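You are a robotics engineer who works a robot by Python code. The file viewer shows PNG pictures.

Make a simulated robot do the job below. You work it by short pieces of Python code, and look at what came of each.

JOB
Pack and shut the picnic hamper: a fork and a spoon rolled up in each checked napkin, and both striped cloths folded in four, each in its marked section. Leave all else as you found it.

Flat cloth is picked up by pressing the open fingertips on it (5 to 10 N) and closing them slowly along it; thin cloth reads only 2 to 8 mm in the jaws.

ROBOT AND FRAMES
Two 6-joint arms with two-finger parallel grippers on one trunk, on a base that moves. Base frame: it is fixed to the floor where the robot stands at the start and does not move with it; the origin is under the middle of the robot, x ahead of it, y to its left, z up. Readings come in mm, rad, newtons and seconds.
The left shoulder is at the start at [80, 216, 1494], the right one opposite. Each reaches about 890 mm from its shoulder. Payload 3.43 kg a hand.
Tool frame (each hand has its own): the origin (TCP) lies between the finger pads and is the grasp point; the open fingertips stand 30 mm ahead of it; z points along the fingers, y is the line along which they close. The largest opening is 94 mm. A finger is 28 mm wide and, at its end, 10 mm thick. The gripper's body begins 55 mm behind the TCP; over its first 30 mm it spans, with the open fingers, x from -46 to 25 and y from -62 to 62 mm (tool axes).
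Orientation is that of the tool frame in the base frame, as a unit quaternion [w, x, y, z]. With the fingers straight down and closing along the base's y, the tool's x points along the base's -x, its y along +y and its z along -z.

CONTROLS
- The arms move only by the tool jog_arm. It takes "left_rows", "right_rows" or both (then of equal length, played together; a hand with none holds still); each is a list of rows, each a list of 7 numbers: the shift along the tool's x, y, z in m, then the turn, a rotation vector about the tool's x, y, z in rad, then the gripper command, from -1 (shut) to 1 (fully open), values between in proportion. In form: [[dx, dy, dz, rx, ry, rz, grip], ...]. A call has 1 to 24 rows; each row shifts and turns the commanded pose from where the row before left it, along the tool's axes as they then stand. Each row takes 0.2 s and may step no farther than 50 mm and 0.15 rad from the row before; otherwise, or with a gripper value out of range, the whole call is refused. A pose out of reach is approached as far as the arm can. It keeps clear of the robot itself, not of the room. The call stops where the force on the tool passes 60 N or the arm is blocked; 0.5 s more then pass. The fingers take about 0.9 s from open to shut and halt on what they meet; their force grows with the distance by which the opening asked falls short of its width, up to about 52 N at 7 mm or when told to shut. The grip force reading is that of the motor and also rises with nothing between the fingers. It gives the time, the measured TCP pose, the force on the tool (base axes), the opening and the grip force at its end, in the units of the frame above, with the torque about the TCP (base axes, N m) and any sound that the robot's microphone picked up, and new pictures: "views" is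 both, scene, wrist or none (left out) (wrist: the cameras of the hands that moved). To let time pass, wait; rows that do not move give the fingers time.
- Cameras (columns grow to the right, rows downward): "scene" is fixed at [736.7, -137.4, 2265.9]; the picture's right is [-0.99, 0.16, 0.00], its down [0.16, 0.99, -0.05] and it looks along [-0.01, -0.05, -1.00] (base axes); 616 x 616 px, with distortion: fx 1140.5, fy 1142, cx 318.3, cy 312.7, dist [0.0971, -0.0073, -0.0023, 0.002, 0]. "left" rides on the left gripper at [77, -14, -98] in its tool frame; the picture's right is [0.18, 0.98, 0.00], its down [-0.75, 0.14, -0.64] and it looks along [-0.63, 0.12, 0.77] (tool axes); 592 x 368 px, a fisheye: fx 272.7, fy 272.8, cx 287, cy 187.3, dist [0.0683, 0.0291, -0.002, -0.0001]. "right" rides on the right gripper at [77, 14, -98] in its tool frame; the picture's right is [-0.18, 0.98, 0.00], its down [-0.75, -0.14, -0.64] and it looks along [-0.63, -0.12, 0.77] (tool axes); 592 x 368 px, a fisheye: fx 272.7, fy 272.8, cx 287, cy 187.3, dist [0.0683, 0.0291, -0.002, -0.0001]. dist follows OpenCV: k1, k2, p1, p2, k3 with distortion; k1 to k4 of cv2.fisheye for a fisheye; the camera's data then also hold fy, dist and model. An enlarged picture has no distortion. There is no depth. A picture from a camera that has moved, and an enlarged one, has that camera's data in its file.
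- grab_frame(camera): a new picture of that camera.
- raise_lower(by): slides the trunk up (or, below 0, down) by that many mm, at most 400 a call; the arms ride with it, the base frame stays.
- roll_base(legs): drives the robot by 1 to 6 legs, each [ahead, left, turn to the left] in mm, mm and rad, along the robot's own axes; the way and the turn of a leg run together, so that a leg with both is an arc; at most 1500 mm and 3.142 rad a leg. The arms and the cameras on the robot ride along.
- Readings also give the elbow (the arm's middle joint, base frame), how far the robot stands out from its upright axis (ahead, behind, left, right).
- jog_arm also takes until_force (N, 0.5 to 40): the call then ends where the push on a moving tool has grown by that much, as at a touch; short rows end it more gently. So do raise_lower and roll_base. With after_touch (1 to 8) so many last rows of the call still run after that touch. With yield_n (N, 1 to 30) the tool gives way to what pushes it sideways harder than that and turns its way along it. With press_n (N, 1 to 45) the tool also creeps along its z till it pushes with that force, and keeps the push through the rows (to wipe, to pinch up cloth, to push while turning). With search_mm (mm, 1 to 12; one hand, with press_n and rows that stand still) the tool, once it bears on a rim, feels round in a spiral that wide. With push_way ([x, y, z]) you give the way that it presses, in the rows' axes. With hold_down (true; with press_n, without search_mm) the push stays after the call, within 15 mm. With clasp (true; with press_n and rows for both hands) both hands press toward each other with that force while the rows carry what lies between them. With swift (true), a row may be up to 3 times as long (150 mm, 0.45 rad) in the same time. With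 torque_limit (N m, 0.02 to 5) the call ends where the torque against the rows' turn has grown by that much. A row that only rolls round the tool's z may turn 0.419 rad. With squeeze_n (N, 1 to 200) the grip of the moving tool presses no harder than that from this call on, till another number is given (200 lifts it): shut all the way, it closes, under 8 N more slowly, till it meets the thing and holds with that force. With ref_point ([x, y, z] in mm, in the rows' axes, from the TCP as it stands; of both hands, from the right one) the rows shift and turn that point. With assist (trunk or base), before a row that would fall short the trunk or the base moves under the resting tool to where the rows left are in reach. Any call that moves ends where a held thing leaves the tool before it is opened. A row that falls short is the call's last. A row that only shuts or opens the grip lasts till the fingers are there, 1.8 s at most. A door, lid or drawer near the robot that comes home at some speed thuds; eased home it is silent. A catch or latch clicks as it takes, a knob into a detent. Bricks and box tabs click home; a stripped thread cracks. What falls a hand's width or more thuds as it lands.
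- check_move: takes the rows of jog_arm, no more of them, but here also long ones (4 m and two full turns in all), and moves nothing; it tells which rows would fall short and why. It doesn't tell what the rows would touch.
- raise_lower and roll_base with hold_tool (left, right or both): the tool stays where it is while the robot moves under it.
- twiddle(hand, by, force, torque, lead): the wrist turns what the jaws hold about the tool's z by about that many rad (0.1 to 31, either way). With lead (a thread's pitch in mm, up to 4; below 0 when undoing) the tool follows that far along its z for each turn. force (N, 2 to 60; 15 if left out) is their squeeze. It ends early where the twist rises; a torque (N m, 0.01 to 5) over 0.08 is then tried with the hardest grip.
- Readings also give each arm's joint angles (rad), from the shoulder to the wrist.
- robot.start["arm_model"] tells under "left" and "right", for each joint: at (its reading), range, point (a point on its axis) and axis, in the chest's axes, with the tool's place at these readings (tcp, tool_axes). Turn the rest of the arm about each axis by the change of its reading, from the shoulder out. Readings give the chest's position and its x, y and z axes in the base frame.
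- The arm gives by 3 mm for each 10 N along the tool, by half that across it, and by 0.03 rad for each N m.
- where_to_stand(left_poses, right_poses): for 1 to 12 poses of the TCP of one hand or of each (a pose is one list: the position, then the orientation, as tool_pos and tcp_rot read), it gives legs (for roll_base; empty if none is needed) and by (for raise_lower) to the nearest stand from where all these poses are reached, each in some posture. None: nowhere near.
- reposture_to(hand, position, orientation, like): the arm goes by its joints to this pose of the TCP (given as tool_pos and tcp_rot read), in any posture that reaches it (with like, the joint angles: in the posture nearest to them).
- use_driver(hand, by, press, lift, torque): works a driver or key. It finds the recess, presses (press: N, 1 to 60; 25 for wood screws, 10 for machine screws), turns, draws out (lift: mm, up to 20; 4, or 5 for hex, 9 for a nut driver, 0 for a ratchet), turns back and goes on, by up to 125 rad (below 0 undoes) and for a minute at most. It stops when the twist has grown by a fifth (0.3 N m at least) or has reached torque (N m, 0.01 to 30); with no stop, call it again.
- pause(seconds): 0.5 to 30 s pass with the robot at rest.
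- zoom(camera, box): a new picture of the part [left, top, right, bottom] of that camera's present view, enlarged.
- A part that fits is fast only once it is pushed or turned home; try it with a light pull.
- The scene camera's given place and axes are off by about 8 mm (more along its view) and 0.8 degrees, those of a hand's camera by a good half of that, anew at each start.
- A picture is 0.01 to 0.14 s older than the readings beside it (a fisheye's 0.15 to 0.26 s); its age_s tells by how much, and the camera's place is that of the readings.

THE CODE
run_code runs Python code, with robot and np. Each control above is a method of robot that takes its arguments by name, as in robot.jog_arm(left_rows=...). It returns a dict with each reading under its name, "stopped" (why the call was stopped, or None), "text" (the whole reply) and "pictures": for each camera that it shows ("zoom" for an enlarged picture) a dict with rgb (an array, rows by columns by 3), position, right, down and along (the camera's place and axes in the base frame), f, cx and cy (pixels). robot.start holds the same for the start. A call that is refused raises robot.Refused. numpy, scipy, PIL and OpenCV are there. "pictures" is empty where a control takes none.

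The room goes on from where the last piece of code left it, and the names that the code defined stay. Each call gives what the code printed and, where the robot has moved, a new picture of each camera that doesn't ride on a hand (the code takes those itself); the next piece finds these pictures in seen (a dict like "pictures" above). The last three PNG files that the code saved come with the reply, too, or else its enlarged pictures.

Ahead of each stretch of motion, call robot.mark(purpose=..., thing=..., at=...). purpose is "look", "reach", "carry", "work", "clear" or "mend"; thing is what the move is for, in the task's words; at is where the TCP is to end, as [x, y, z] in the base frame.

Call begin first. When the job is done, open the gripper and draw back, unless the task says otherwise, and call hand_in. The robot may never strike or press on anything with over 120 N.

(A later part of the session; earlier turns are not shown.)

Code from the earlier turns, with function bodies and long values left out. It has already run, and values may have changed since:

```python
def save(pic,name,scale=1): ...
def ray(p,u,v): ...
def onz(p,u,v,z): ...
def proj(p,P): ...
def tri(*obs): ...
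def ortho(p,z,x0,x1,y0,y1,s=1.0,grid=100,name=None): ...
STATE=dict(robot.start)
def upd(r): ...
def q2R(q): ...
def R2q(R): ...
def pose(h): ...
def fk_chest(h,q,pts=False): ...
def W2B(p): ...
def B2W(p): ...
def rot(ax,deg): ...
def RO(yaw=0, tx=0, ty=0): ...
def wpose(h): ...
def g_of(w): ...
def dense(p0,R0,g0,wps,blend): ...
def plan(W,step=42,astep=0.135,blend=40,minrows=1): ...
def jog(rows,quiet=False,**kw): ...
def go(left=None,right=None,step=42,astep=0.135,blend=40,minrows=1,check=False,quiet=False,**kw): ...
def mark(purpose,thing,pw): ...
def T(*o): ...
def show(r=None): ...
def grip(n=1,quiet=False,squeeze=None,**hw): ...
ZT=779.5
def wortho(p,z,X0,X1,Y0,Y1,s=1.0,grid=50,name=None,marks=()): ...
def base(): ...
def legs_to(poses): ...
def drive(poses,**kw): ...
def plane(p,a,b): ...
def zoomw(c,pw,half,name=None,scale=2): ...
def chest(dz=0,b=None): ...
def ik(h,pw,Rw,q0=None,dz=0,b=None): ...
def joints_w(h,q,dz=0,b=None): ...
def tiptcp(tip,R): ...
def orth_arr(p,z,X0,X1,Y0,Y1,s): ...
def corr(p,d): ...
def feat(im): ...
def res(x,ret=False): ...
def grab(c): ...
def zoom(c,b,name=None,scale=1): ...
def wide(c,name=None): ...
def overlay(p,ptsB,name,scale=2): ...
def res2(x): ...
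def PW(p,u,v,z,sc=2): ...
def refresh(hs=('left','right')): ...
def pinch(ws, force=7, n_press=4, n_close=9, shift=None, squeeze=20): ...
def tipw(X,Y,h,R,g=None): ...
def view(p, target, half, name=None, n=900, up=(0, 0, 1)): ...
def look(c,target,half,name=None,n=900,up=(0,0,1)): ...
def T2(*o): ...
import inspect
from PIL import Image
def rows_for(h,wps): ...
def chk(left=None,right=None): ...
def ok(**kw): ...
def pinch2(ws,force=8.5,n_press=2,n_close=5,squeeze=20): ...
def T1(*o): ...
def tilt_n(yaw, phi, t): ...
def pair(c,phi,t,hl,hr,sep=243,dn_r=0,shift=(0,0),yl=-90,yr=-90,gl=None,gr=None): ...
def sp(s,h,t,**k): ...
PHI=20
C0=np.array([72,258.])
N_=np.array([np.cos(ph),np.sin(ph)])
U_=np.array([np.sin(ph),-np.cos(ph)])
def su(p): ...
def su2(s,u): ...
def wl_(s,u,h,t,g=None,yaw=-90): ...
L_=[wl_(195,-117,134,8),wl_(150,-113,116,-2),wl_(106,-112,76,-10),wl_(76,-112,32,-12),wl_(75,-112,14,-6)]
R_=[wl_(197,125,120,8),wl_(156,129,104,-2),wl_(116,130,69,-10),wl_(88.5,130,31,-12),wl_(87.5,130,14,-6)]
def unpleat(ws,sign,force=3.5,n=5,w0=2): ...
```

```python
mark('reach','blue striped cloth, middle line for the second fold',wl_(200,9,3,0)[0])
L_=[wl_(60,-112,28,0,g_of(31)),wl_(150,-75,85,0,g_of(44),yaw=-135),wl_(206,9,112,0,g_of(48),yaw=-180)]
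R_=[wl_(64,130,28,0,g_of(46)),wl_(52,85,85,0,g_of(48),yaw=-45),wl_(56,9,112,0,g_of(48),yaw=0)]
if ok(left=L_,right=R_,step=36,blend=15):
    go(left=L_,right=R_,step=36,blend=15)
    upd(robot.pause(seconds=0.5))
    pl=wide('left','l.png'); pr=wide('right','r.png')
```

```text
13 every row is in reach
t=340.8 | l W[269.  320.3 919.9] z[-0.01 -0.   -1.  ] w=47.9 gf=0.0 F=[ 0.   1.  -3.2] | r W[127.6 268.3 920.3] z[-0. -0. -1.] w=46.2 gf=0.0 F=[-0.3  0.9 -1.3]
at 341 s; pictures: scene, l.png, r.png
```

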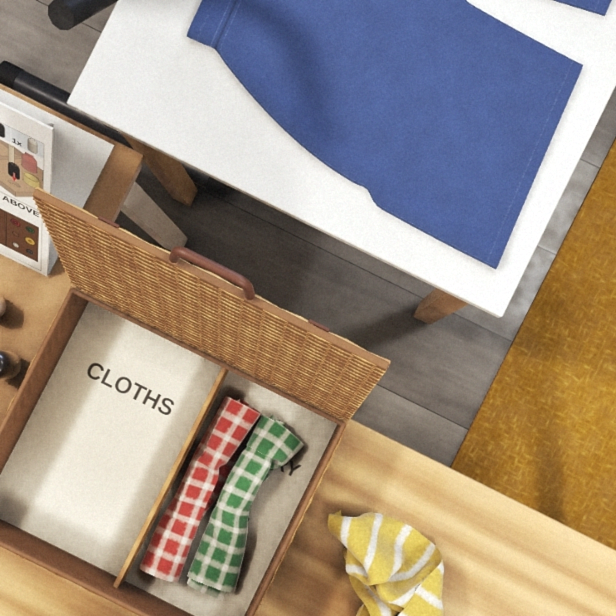

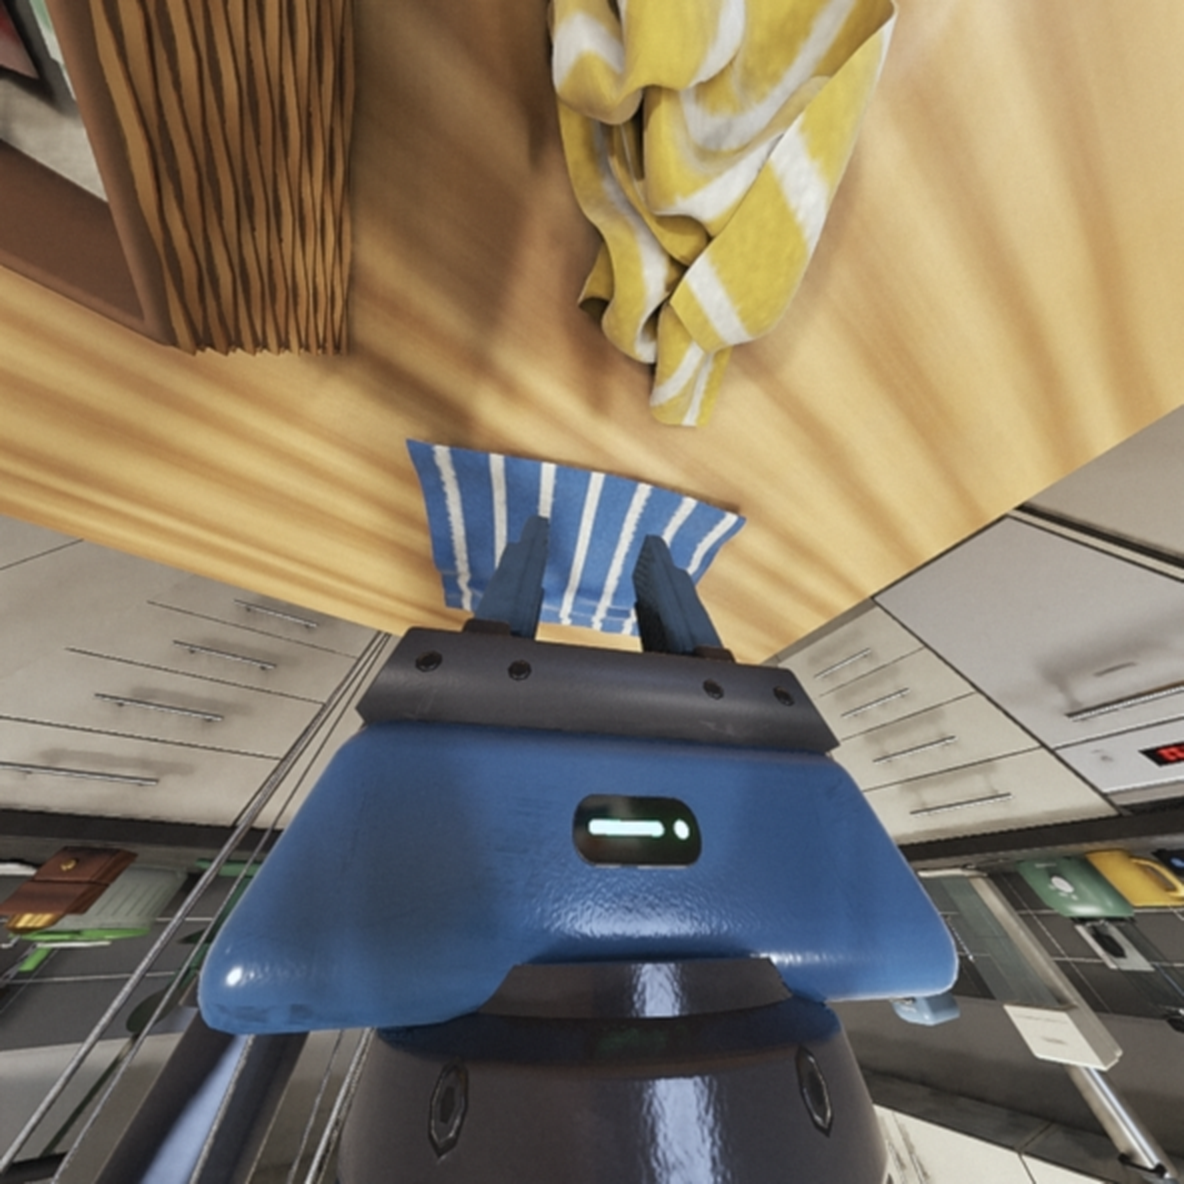

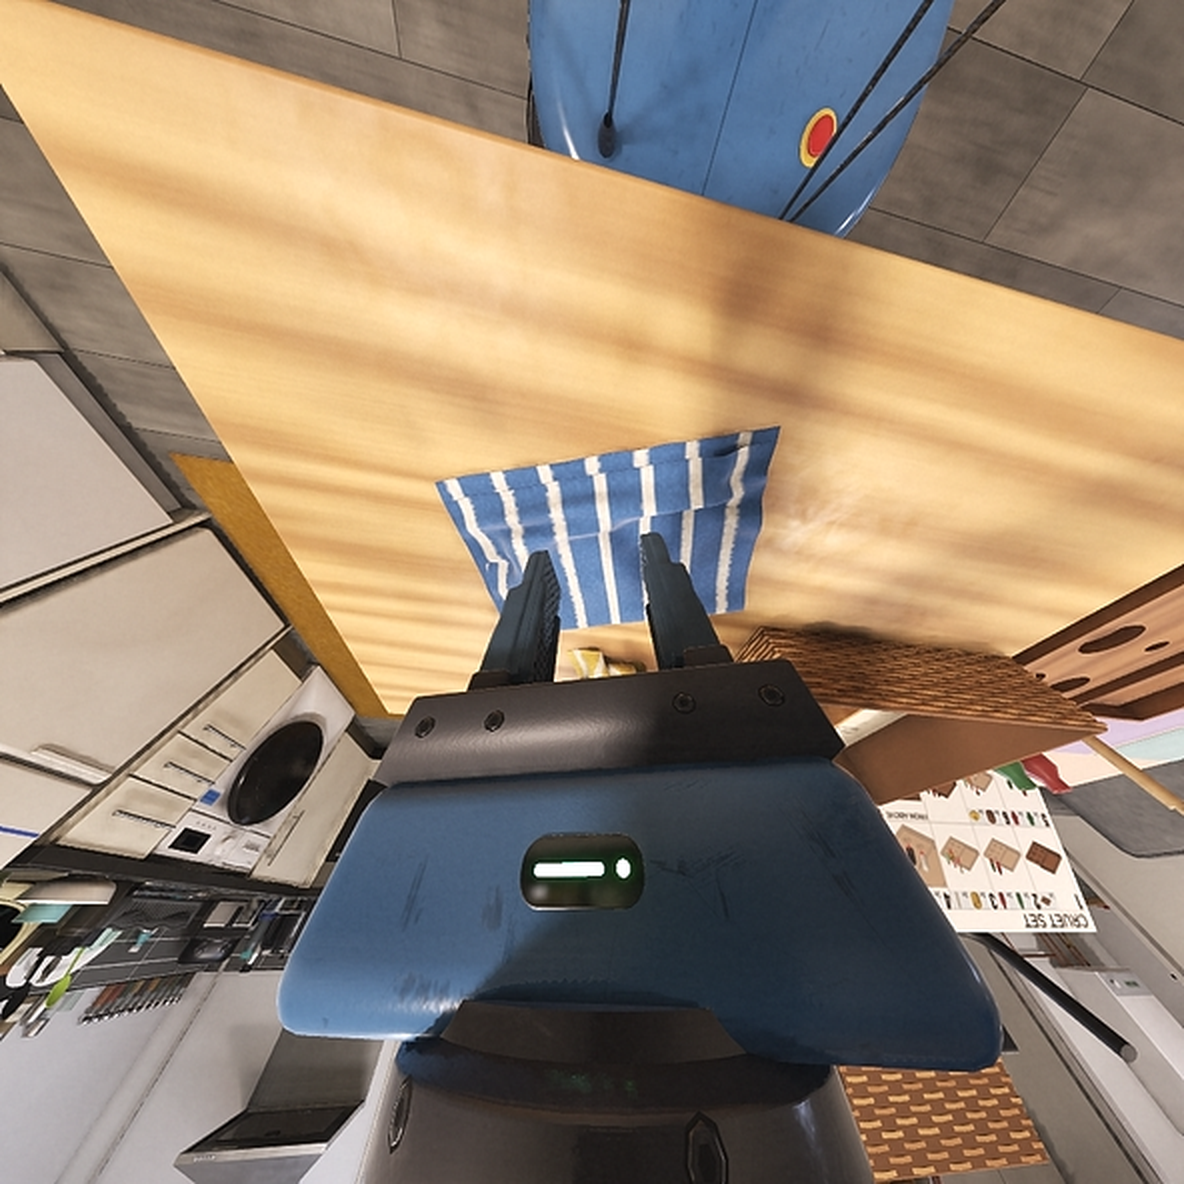

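```python
import cv2
from PIL import ImageDraw
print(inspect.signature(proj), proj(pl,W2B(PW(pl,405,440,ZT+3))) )
def suortho(p,z,s0,s1,u0,u1,sc,name,grid=20):
    ss=s1-(np.arange(int((s1-s0)*sc))+.5)/sc; uu=u0+(np.arange(int((u1-u0)*sc))+.5)/sc
    Sg,Ug=np.meshgrid(ss,uu,indexing='ij')
    P=C0+Sg[...,None]*N_+Ug[...,None]*U_
    P=np.concatenate([P,np.full(Sg.shape+(1,),z)],-1).reshape(-1,3)
    o=W2B(np.zeros(3)); M=np.array([W2B(e)-o for e in np.eye(3)])
    uv=np.array(proj(p,P@M+o)); 
    if uv.shape[0]==2 and uv.shape[1]!=2: uv=uv.T
    im=cv2.remap(p['rgb'],uv[:,0].reshape(Sg.shape).astype(np.float32),uv[:,1].reshape(Sg.shape).astype(np.float32),cv2.INTER_CUBIC)
    I=Image.fromarray(im); d=ImageDraw.Draw(I)
    for s in range(int(np.ceil(s0/grid))*grid,int(s1)+1,grid):
        d.text((1,(s1-s)*sc-5),str(s),fill=(255,0,255))
        for u in range(int(np.ceil(u0/grid))*grid,int(u1)+1,grid):
            x,y=(u-u0)*sc,(s1-s)*sc; d.line([x-3,y,x+3,y],fill=(255,0,255)); d.line([x,y-3,x,y+3],fill=(255,0,255))
    for u in range(int(np.ceil(u0/grid))*grid,int(u1)+1,grid): d.text(((u-u0)*sc-8,1),str(u),fill=(255,0,255))
    I.save(name)
a=look('left',np.append(su2(150,9),782),185,None); b=look('right',np.append(su2(110,9),782),185,None)
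suortho(a,ZT+4,10,250,-160,180,3.2,'a.png'); suortho(b,ZT+4,10,250,-160,180,3.2,'b.png')
YL2=look('left',np.array([400,360,800.]),135,'c.png')
```

```text
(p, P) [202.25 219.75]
at 341 s; pictures: a.png, b.png, c.png
```

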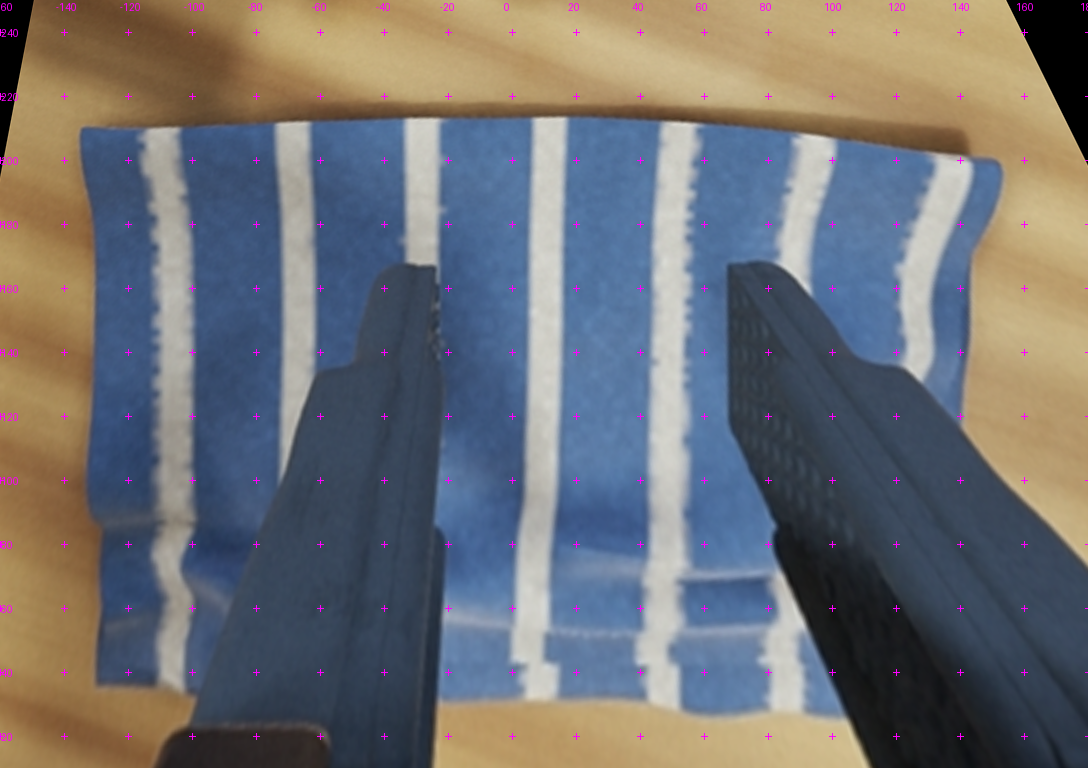

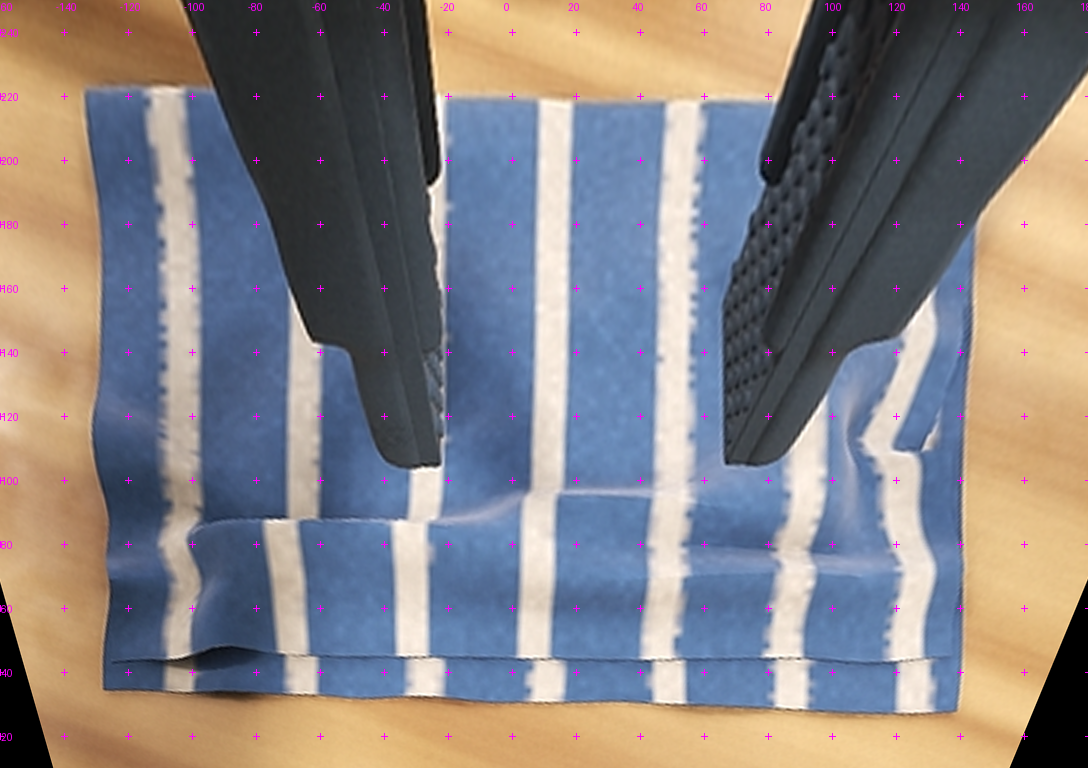

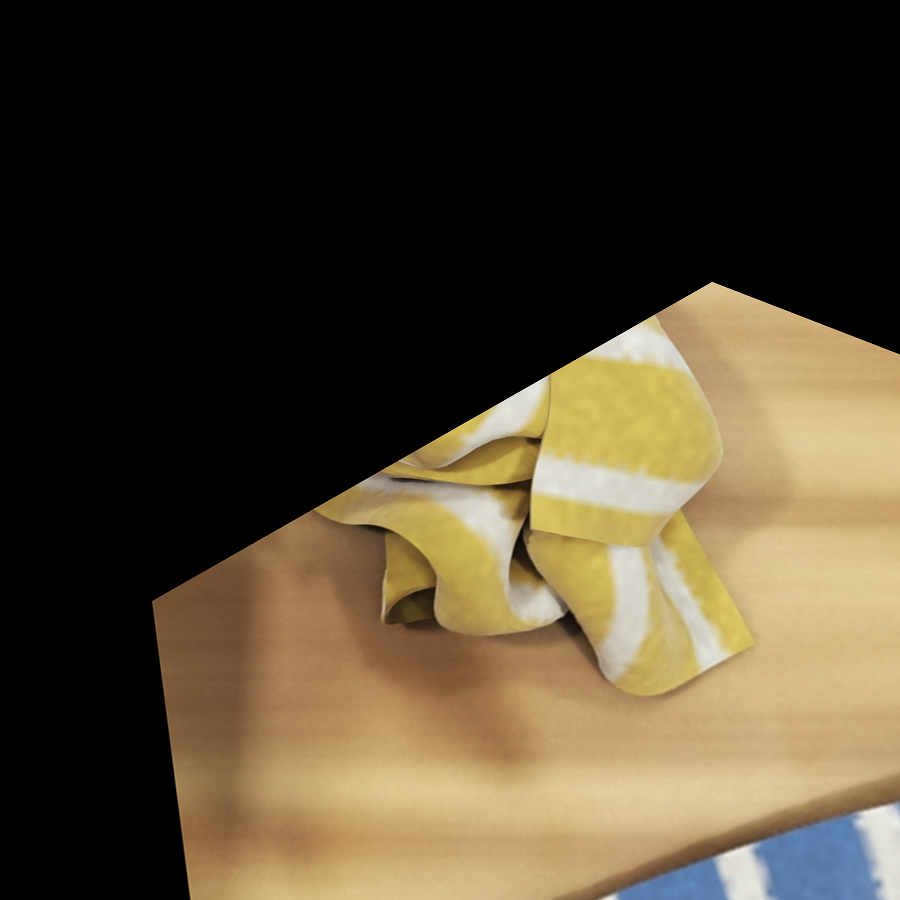

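```python
upd(robot.raise_lower(by=-92)); show()
L_=[wl_(199,7.5,7,0,g_of(50),yaw=-180)]; R_=[wl_(61,6.5,7,0,g_of(50),yaw=0)]
if ok(left=L_,right=R_,step=10):
    go(left=L_,right=R_,step=10)
    mark('work','blue striped cloth, smooth and pinch its middle line',wl_(48,6.5,3,0)[0])
    g=float(g_of(50))
    jog({'left':[[0,0,0,0,0,0,g]]*5,'right':[[0,0,0,0,0,0,g]]*2+[[0.0045,0,0,0,0,0,g]]*3},press_n=3.5)
    upd(robot.pause(seconds=0.5))
    b=look('right',np.append(su2(60,9),782),150,'b.png'); a=look('left',np.append(su2(199,9),782),80,'a.png')
```

```text
t=343.0 | l W[268.8 320.6 828.6] z[-0.  0. -1.] w=47.9 gf=0.0 F=[-0.2  0.7  0. ] | r W[128.2 268.7 828.9] z[-0. -0. -1.] w=46.2 gf=0.1 F=[0.2 1.1 1.4] 
2 every row is in reach
t=344.4 | l W[261.5 318.7 815.2] z[-0.   -0.01 -1.  ] w=50.0 gf=0.1 F=[1.6 0.8 0.3] | r W[131.8 272.  815.7] z[-0. -0. -1.] w=50.4 gf=0.0 F=[-0.9  0.6  1.7] 
t=345.8 | l W[261.8 318.5 812. ] z[ 0.   -0.01 -1.  ] w=50.0 gf=0.3 F=[0.5 0.3 4.6] | r W[118.  268.  813.3] z[-0.  0. -1.] w=50.4 gf=0.0 F=[1.1 2.6 1.1]
at 346 s; pictures: scene, b.png, a.png
```

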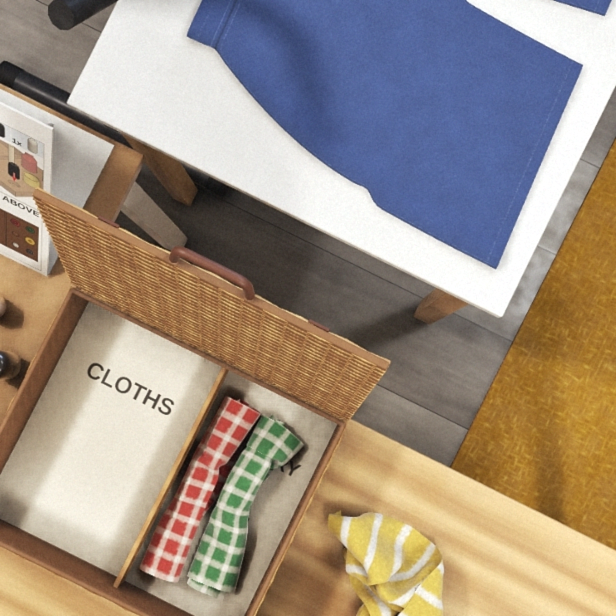

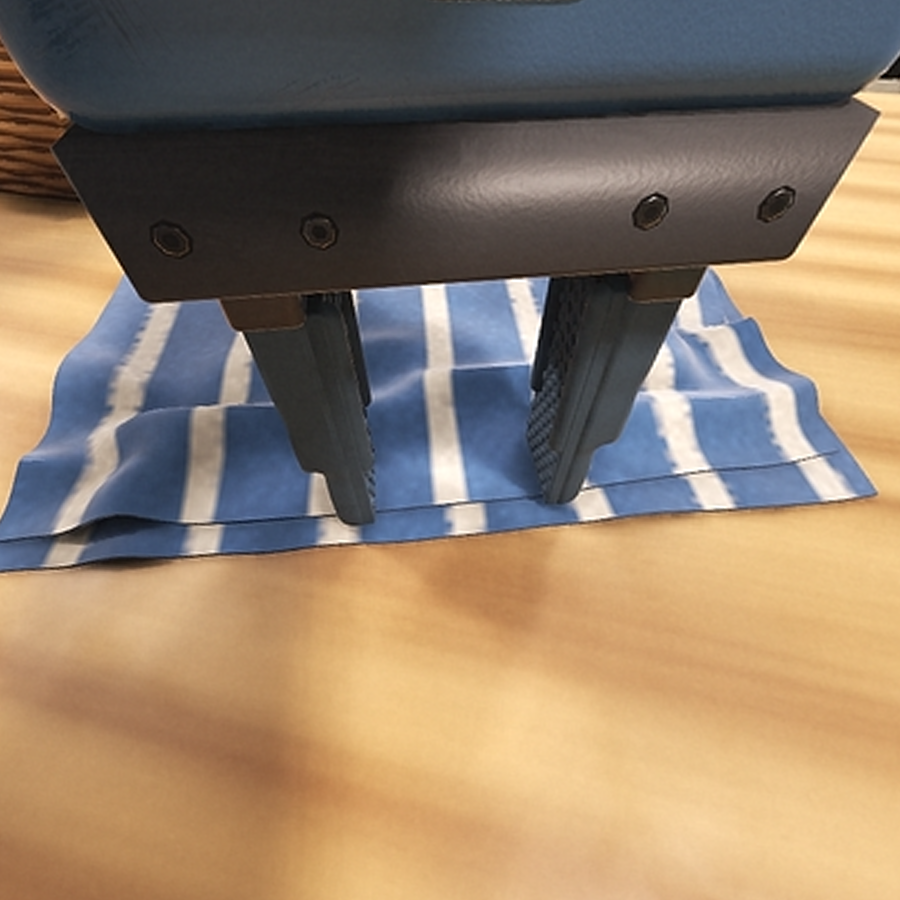

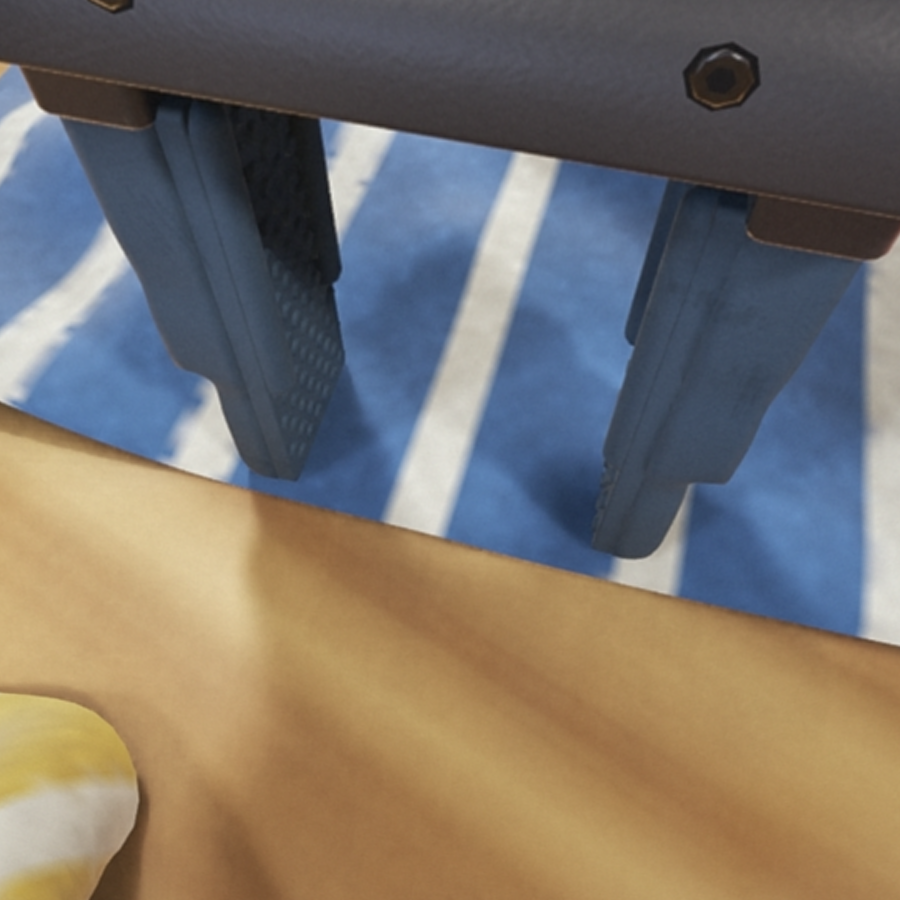

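```python
pinch({'left':50,'right':50},force=9,n_press=3,n_close=6)
b=look('right',np.append(su2(45,7),790),60,'b.png'); a=look('left',np.append(su2(205,7),790),60,'a.png')
```

```text
t=355.5 | l W[262.9 318.3 812.2] z[ 0.   -0.01 -1.  ] w=16.4 gf=0.8 F=[-0.7  1.8  1.1] | r W[119.7 267.7 812.5] z[ 0.01  0.   -1.  ] w=15.0 gf=0.9 F=[-1.2  1.8  1.8] 
  STOPPED: stopped in row 7 (left hand): the held thing left the tool; the commanded pose is now the measured one
   {'left_mean force': [0.18, -0.6, 8.74], 'right_mean force': [1.65, -1.95, 8.64]}
at 356 s; pictures: scene, b.png, a.png
```

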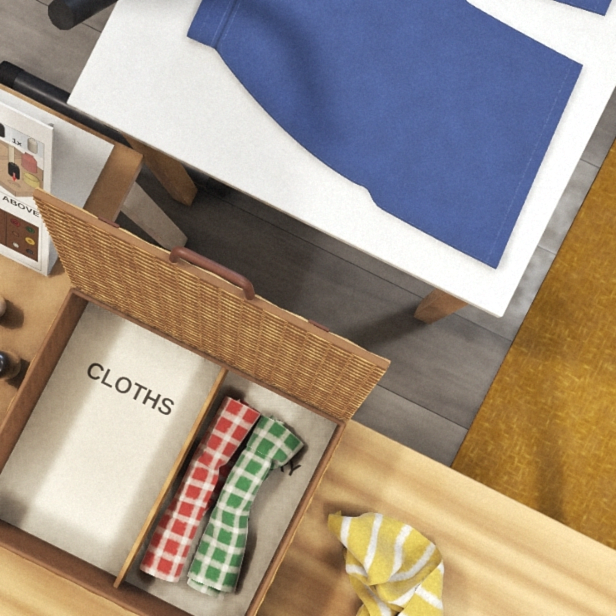

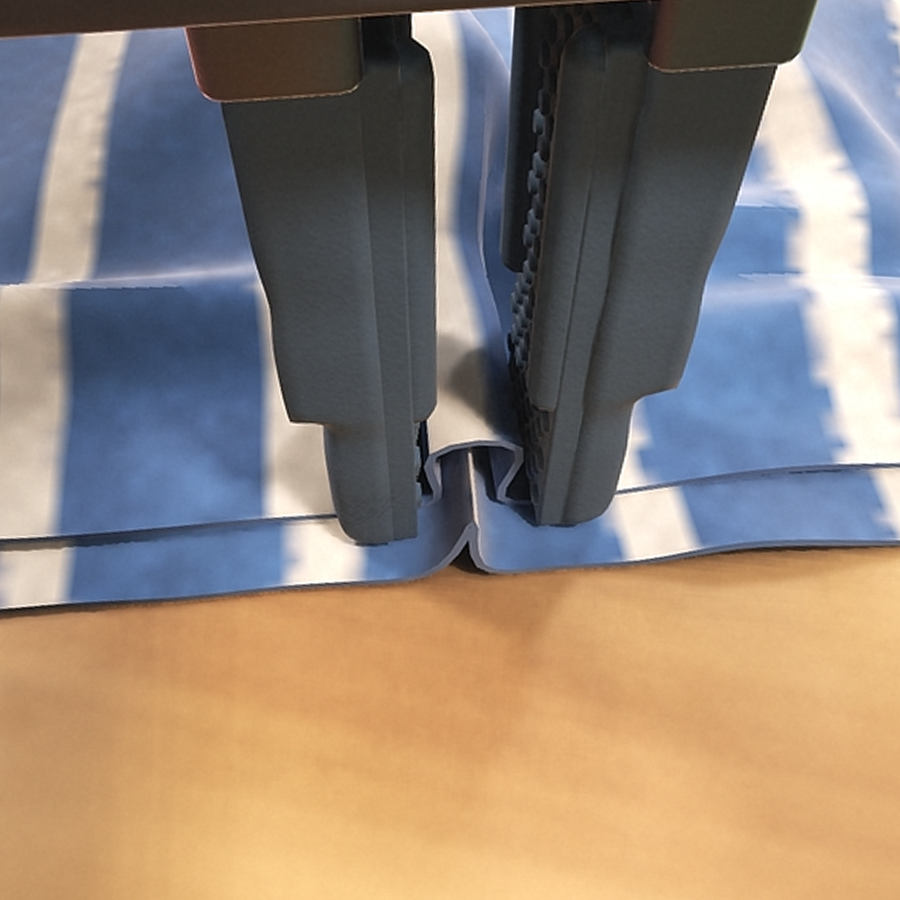

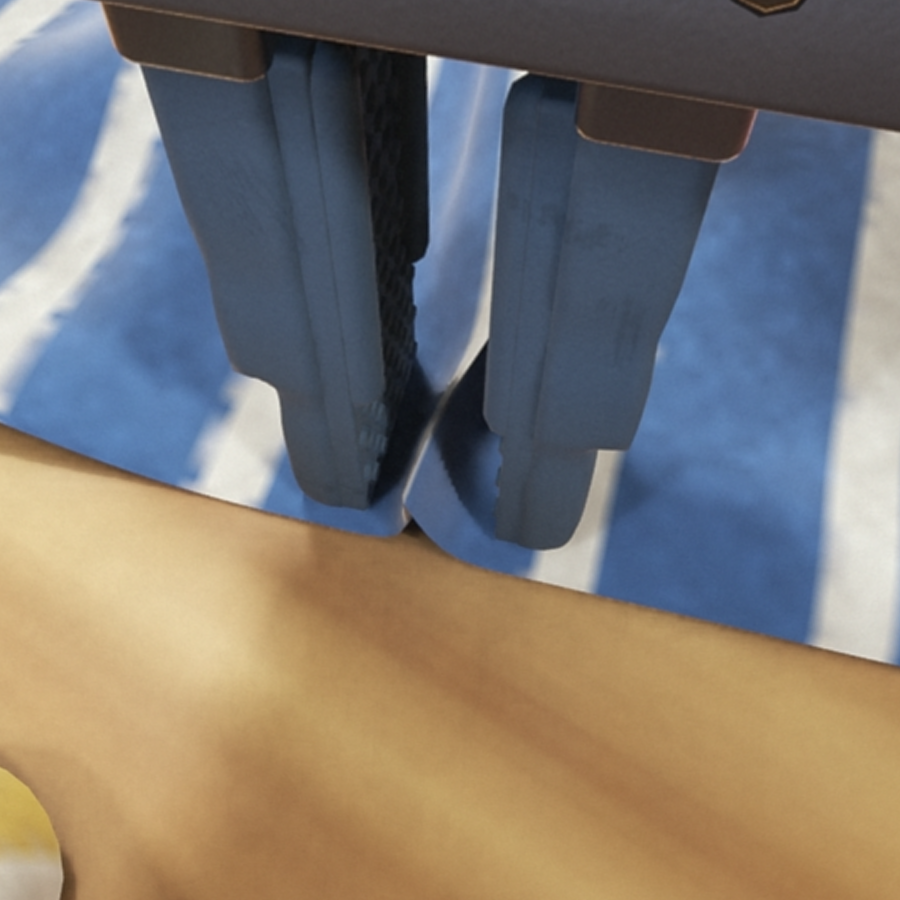

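```python
pinch({'left':16,'right':15},force=9,n_press=2,n_close=2)
b=look('right',np.append(su2(45,7),790),60,'b.png'); a=look('left',np.append(su2(205,7),790),60,'a.png')
```

```text
t=359.2 | l W[262.6 318.8 811.9] z[ 0.01 -0.01 -1.  ] w=4.5 gf=24.0 F=[-2.6  2.2  9.3] | r W[119.4 268.4 812.1] z[ 0.01  0.   -1.  ] w=11.5 gf=16.0 F=[-0.1  0.3  9.7] 
   {'left_mean force': [1.58, 0.89, 8.76], 'right_mean force': [1.58, 0.37, 8.9]}
at 359 s; pictures: scene, b.png, a.png
```

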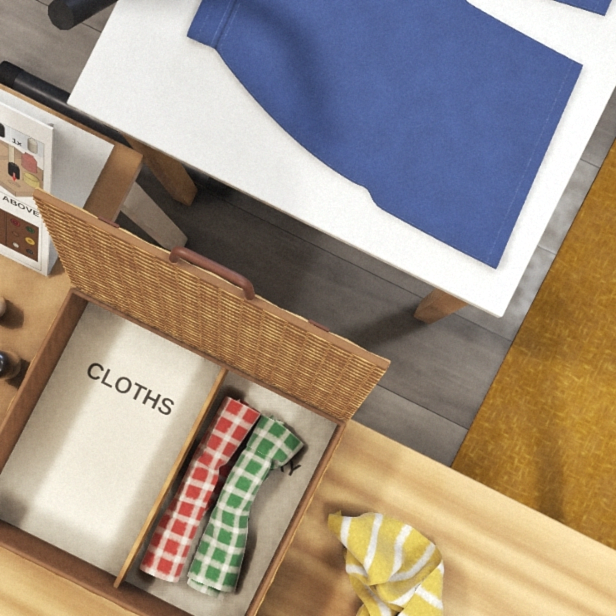

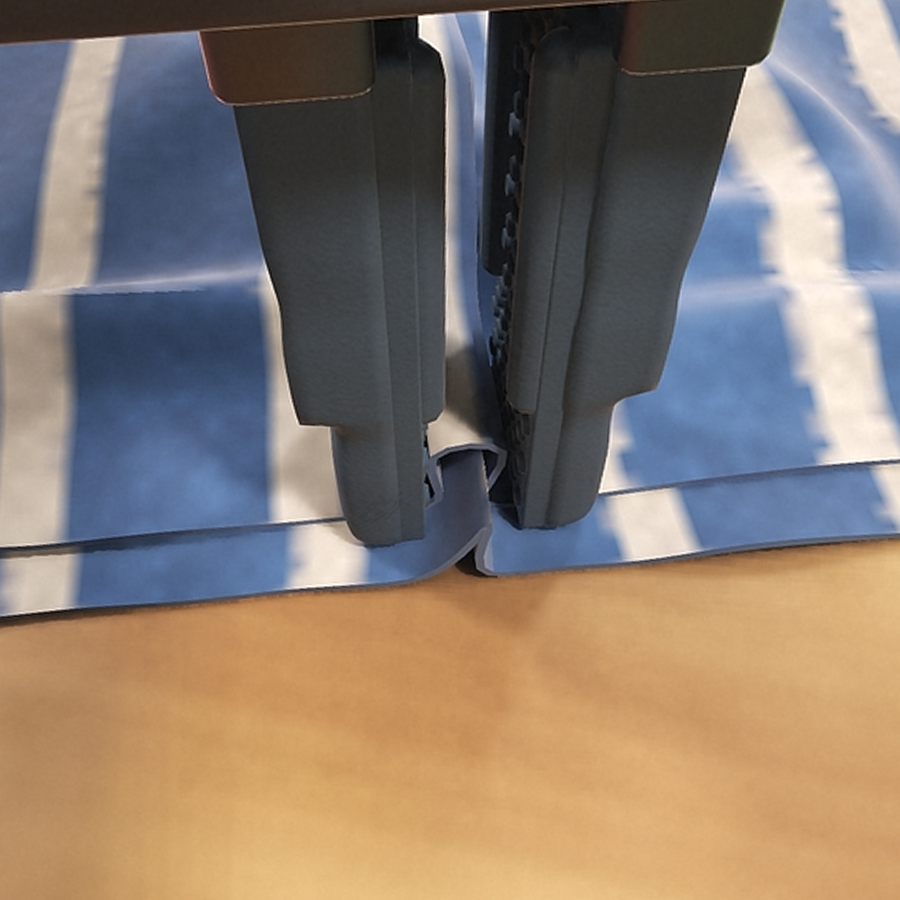

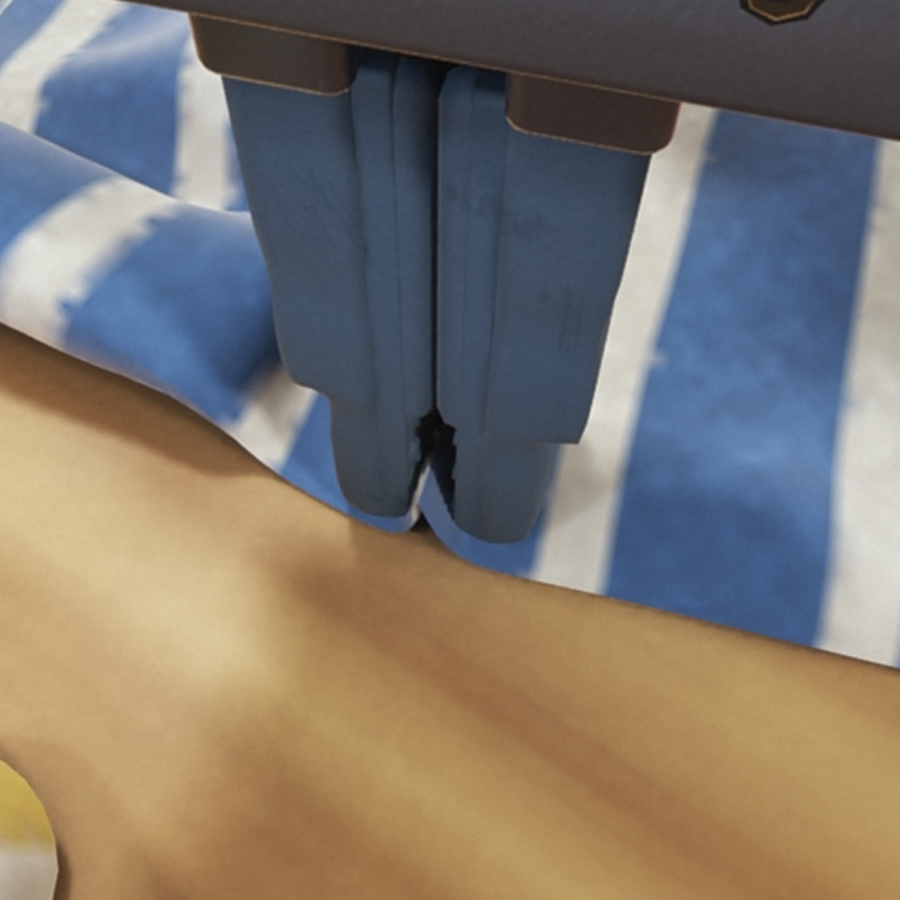

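```python
jog({'right':[[0,0,0,0,0,0,-1.0]]*3},press_n=6,squeeze_n=50)
b=look('right',np.append(su2(45,7),790),45,'b.png')
```

```text
t=360.2 | l W[262.7 318.8 811.9] z[ 0.   -0.01 -1.  ] w=4.5 gf=23.8 F=[-3.2  2.   9.6] | r W[119.5 268.3 812.2] z[ 0.01 -0.   -1.  ] w=9.1 gf=48.0 F=[-0.9  1.7  5.3] 
   {'left_mean force': [3.37, 1.41, 9.59], 'right_mean force': [1.8, -0.33, 6.38]}
at 360 s; pictures: scene, b.png
```

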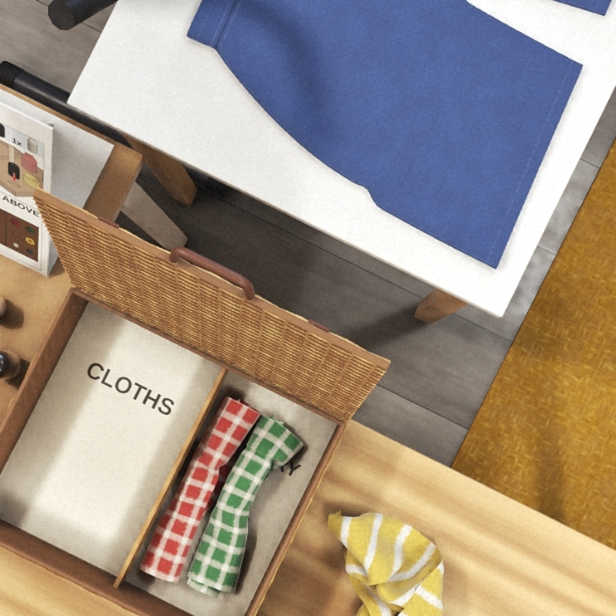

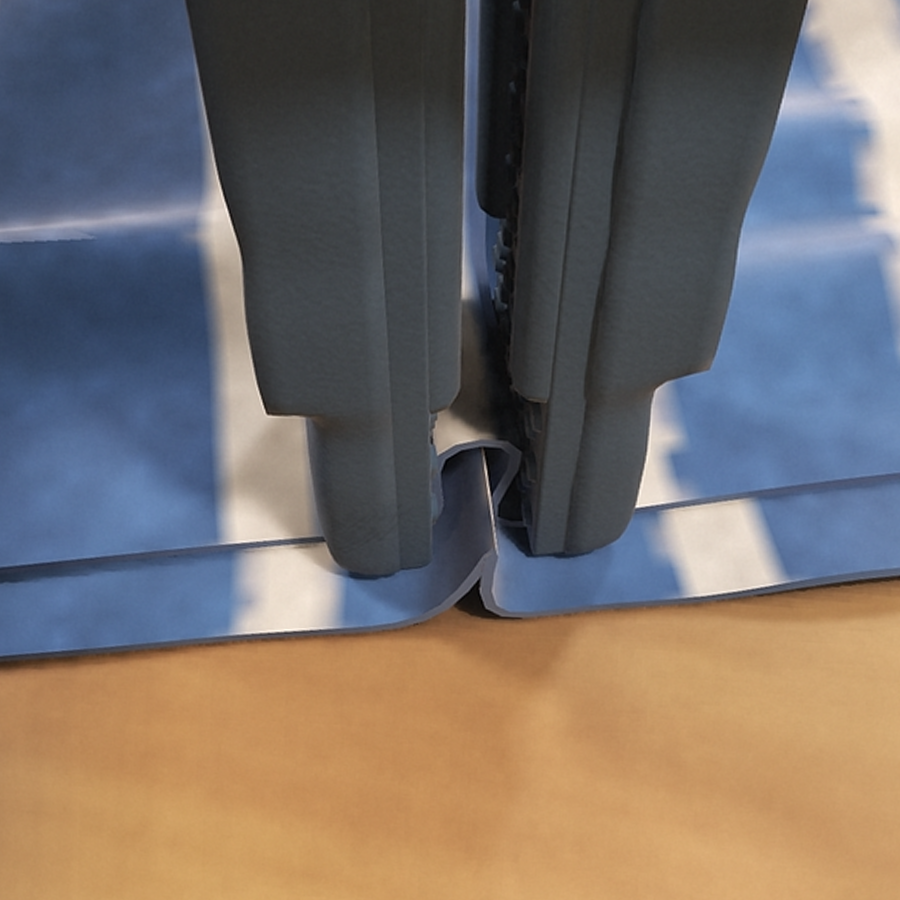

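```python
mark('mend','blue striped cloth, pinch both layers',wl_(47,2,3,0)[0])
p,R=wpose('right'); s0=su(p); print(s0)
go(right=[wl_(s0[0],s0[1],9.5,0,g_of(16),yaw=0),wl_(s0[0],s0[1]-3,10,0,g_of(28),yaw=0),wl_(s0[0]+1,s0[1]-7,8,0,g_of(37),yaw=0)],step=4,blend=1,squeeze_n=30)
upd(robot.pause(seconds=0.5)); show()
b=look('right',np.append(su2(45,3),790),45,'b.png')
```

```text
[48.2  6.6]
t=362.0 | l W[262.9 318.7 811.9] z[ 0.   -0.01 -1.  ] w=4.5 gf=23.7 F=[-4.   2.3 10.5] | r W[119.  274.9 814. ] z[ 0.  0. -1.] w=37.1 gf=0.0 F=[ 0.3 -0.2  0.1] 
t=362.5 | l W[262.9 318.7 811.9] z[ 0.   -0.01 -1.  ] w=4.5 gf=23.7 F=[-3.8  2.2 10.2] | r W[118.8 274.9 814. ] z[ 0.  0. -1.] w=37.1 gf=0.0 F=[ 0.3 -0.2  0.1]
at 363 s; pictures: scene, b.png
```

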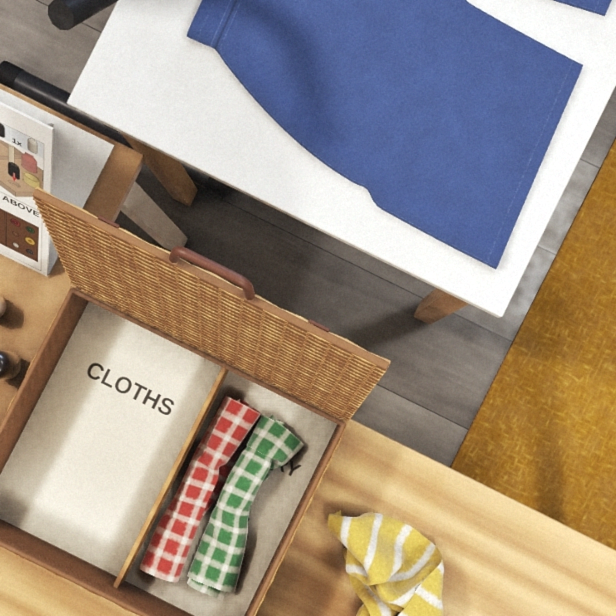

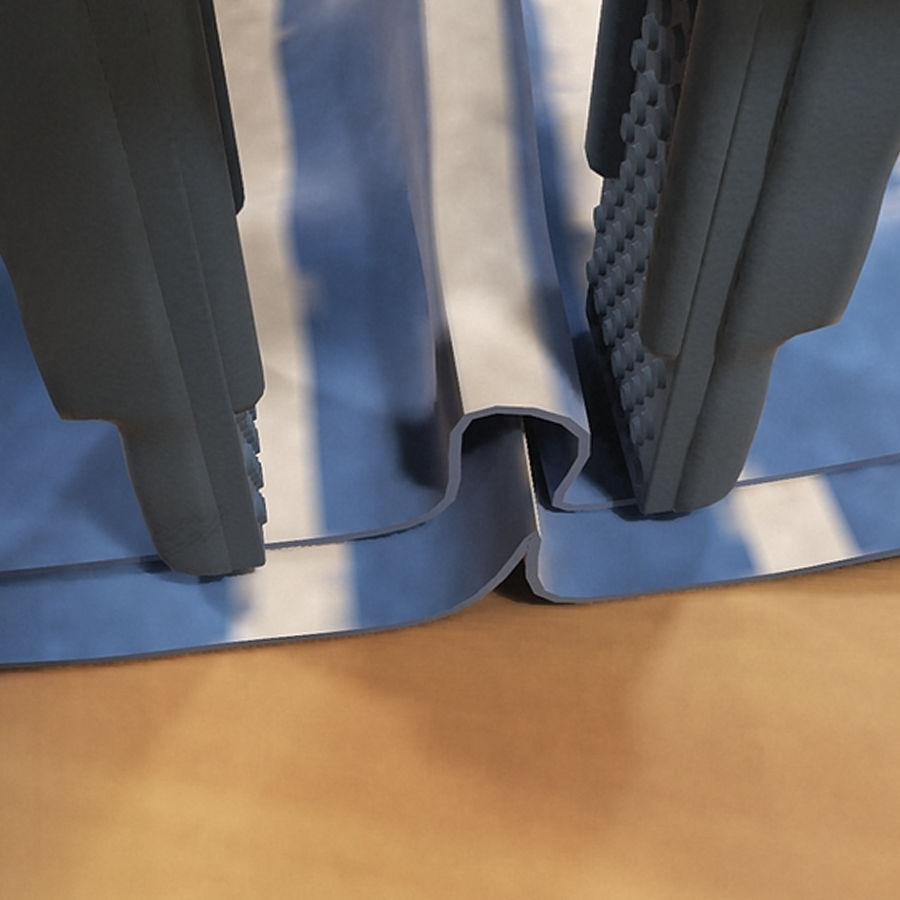

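```python
rows=[[0,0,0,0,0,0,float(g_of(37))]]*2+[[0,-0.0012,0,0,0,0,float(g)] for g in np.linspace(g_of(37),-1,6)[1:]]+[[0,0,0,0,0,0,-1.0]]*2
jog({'right':rows},press_n=8,squeeze_n=30)
upd(robot.pause(seconds=0.5)); show()
b=look('right',np.append(su2(45,5),790),45,'b.png')
```

```text
t=365.1 | l W[262.8 318.7 811.9] z[ 0.   -0.01 -1.  ] w=4.5 gf=23.6 F=[-2.9  2.2  9.2] | r W[121.2 269.4 812.2] z[ 0. -0. -1.] w=5.6 gf=51.6 F=[-0.7  0.6  7.9] 
   {'left_mean force': [3.37, 1.18, 9.52], 'right_mean force': [1.62, -0.08, 7.61]}
t=365.6 | l W[262.8 318.7 811.9] z[ 0.01 -0.01 -1.  ] w=4.5 gf=23.7 F=[-3.1  2.2  9.6] | r W[121.4 269.3 812.1] z[-0.  0. -1.] w=5.9 gf=31.4 F=[-0.4  0.4  7.2]
at 366 s; pictures: scene, b.png
```

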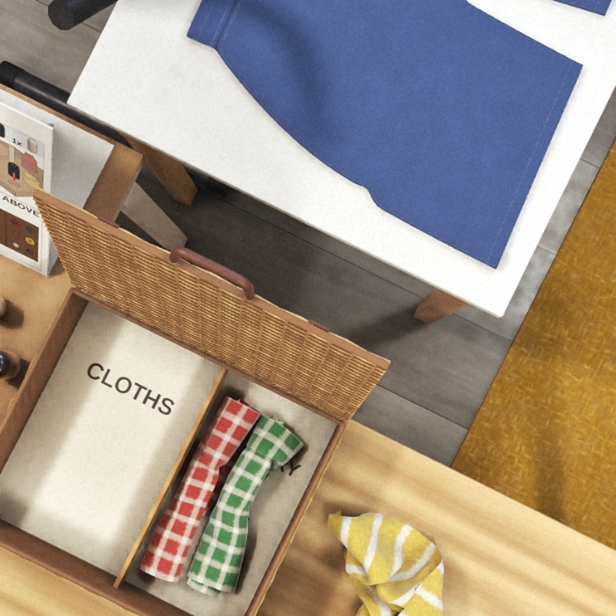

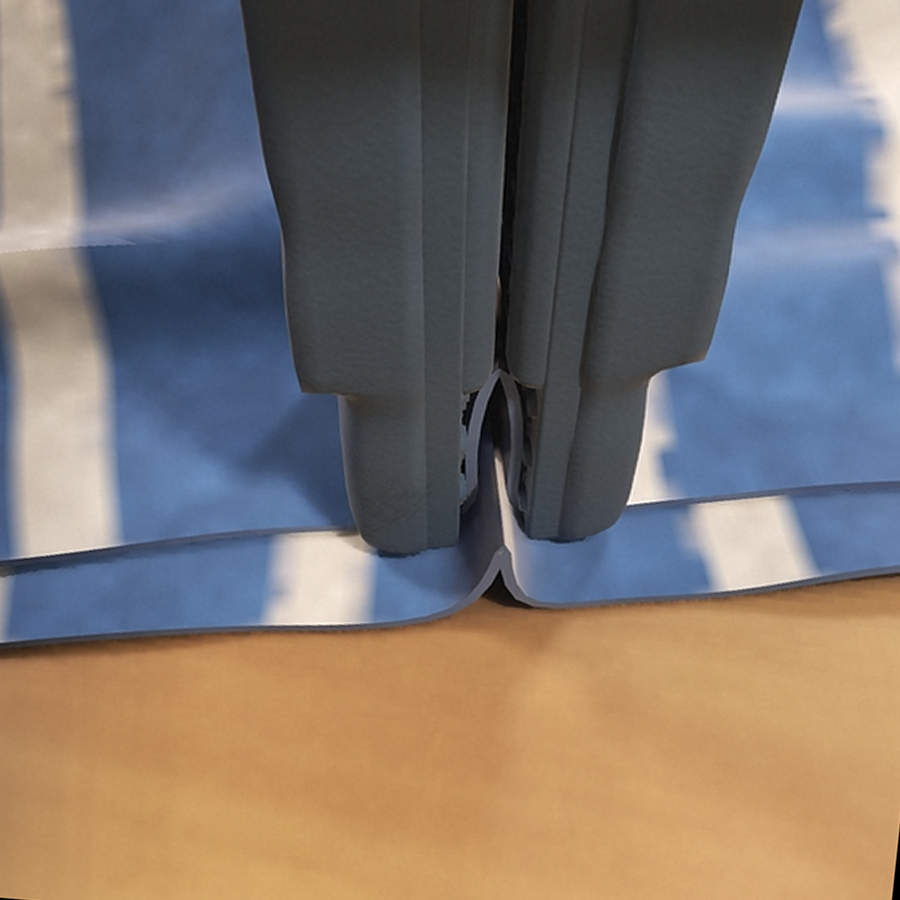

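```python
mark('work','blue striped cloth, second fold by lifting its middle line',wl_(200,7,170,0)[0])
upd(robot.raise_lower(by=55)); show()
upd(robot.pause(seconds=0.5))
b=look('right',np.append(su2(45,5),820),90,'b.png'); a=look('left',np.append(su2(205,7),820),90,'a.png')
for z in (250,300,350):
    print(z,[PW(pr,u,v,z).round()[:2] for u,v in [(530,5),(532,90),(548,150),(945,40),(915,130),(880,195),(842,236)]])
```

```text
t=366.9 | l W[263.  318.7 860.3] z[ 0.   -0.01 -1.  ] w=4.5 gf=23.9 F=[-0.8  1.3 -1.8] | r W[122.  268.3 863.1] z[-0.01  0.   -1.  ] w=5.6 gf=32.3 F=[-1.7  1.1  0.4] 
250 [array([-286.,  111.]), array([-229.,  116.]), array([-185.,  142.]), array([-362.,  664.]), array([-299.,  685.]), array([-239.,  681.]), array([-191.,  651.])]
300 [array([-264.,  120.]), array([-210.,  125.]), array([-169.,  149.]), array([-335.,  637.]), array([-276.,  656.]), array([-220.,  653.]), array([-175.,  624.])]
350 [array([-242.,  129.]), array([-192.,  133.]), array([-154.,  156.]), array([-308.,  610.]), array([-253.,  627.]), array([-201.,  624.]), array([-159.,  598.])]
at 367 s; pictures: scene, b.png, a.png
```

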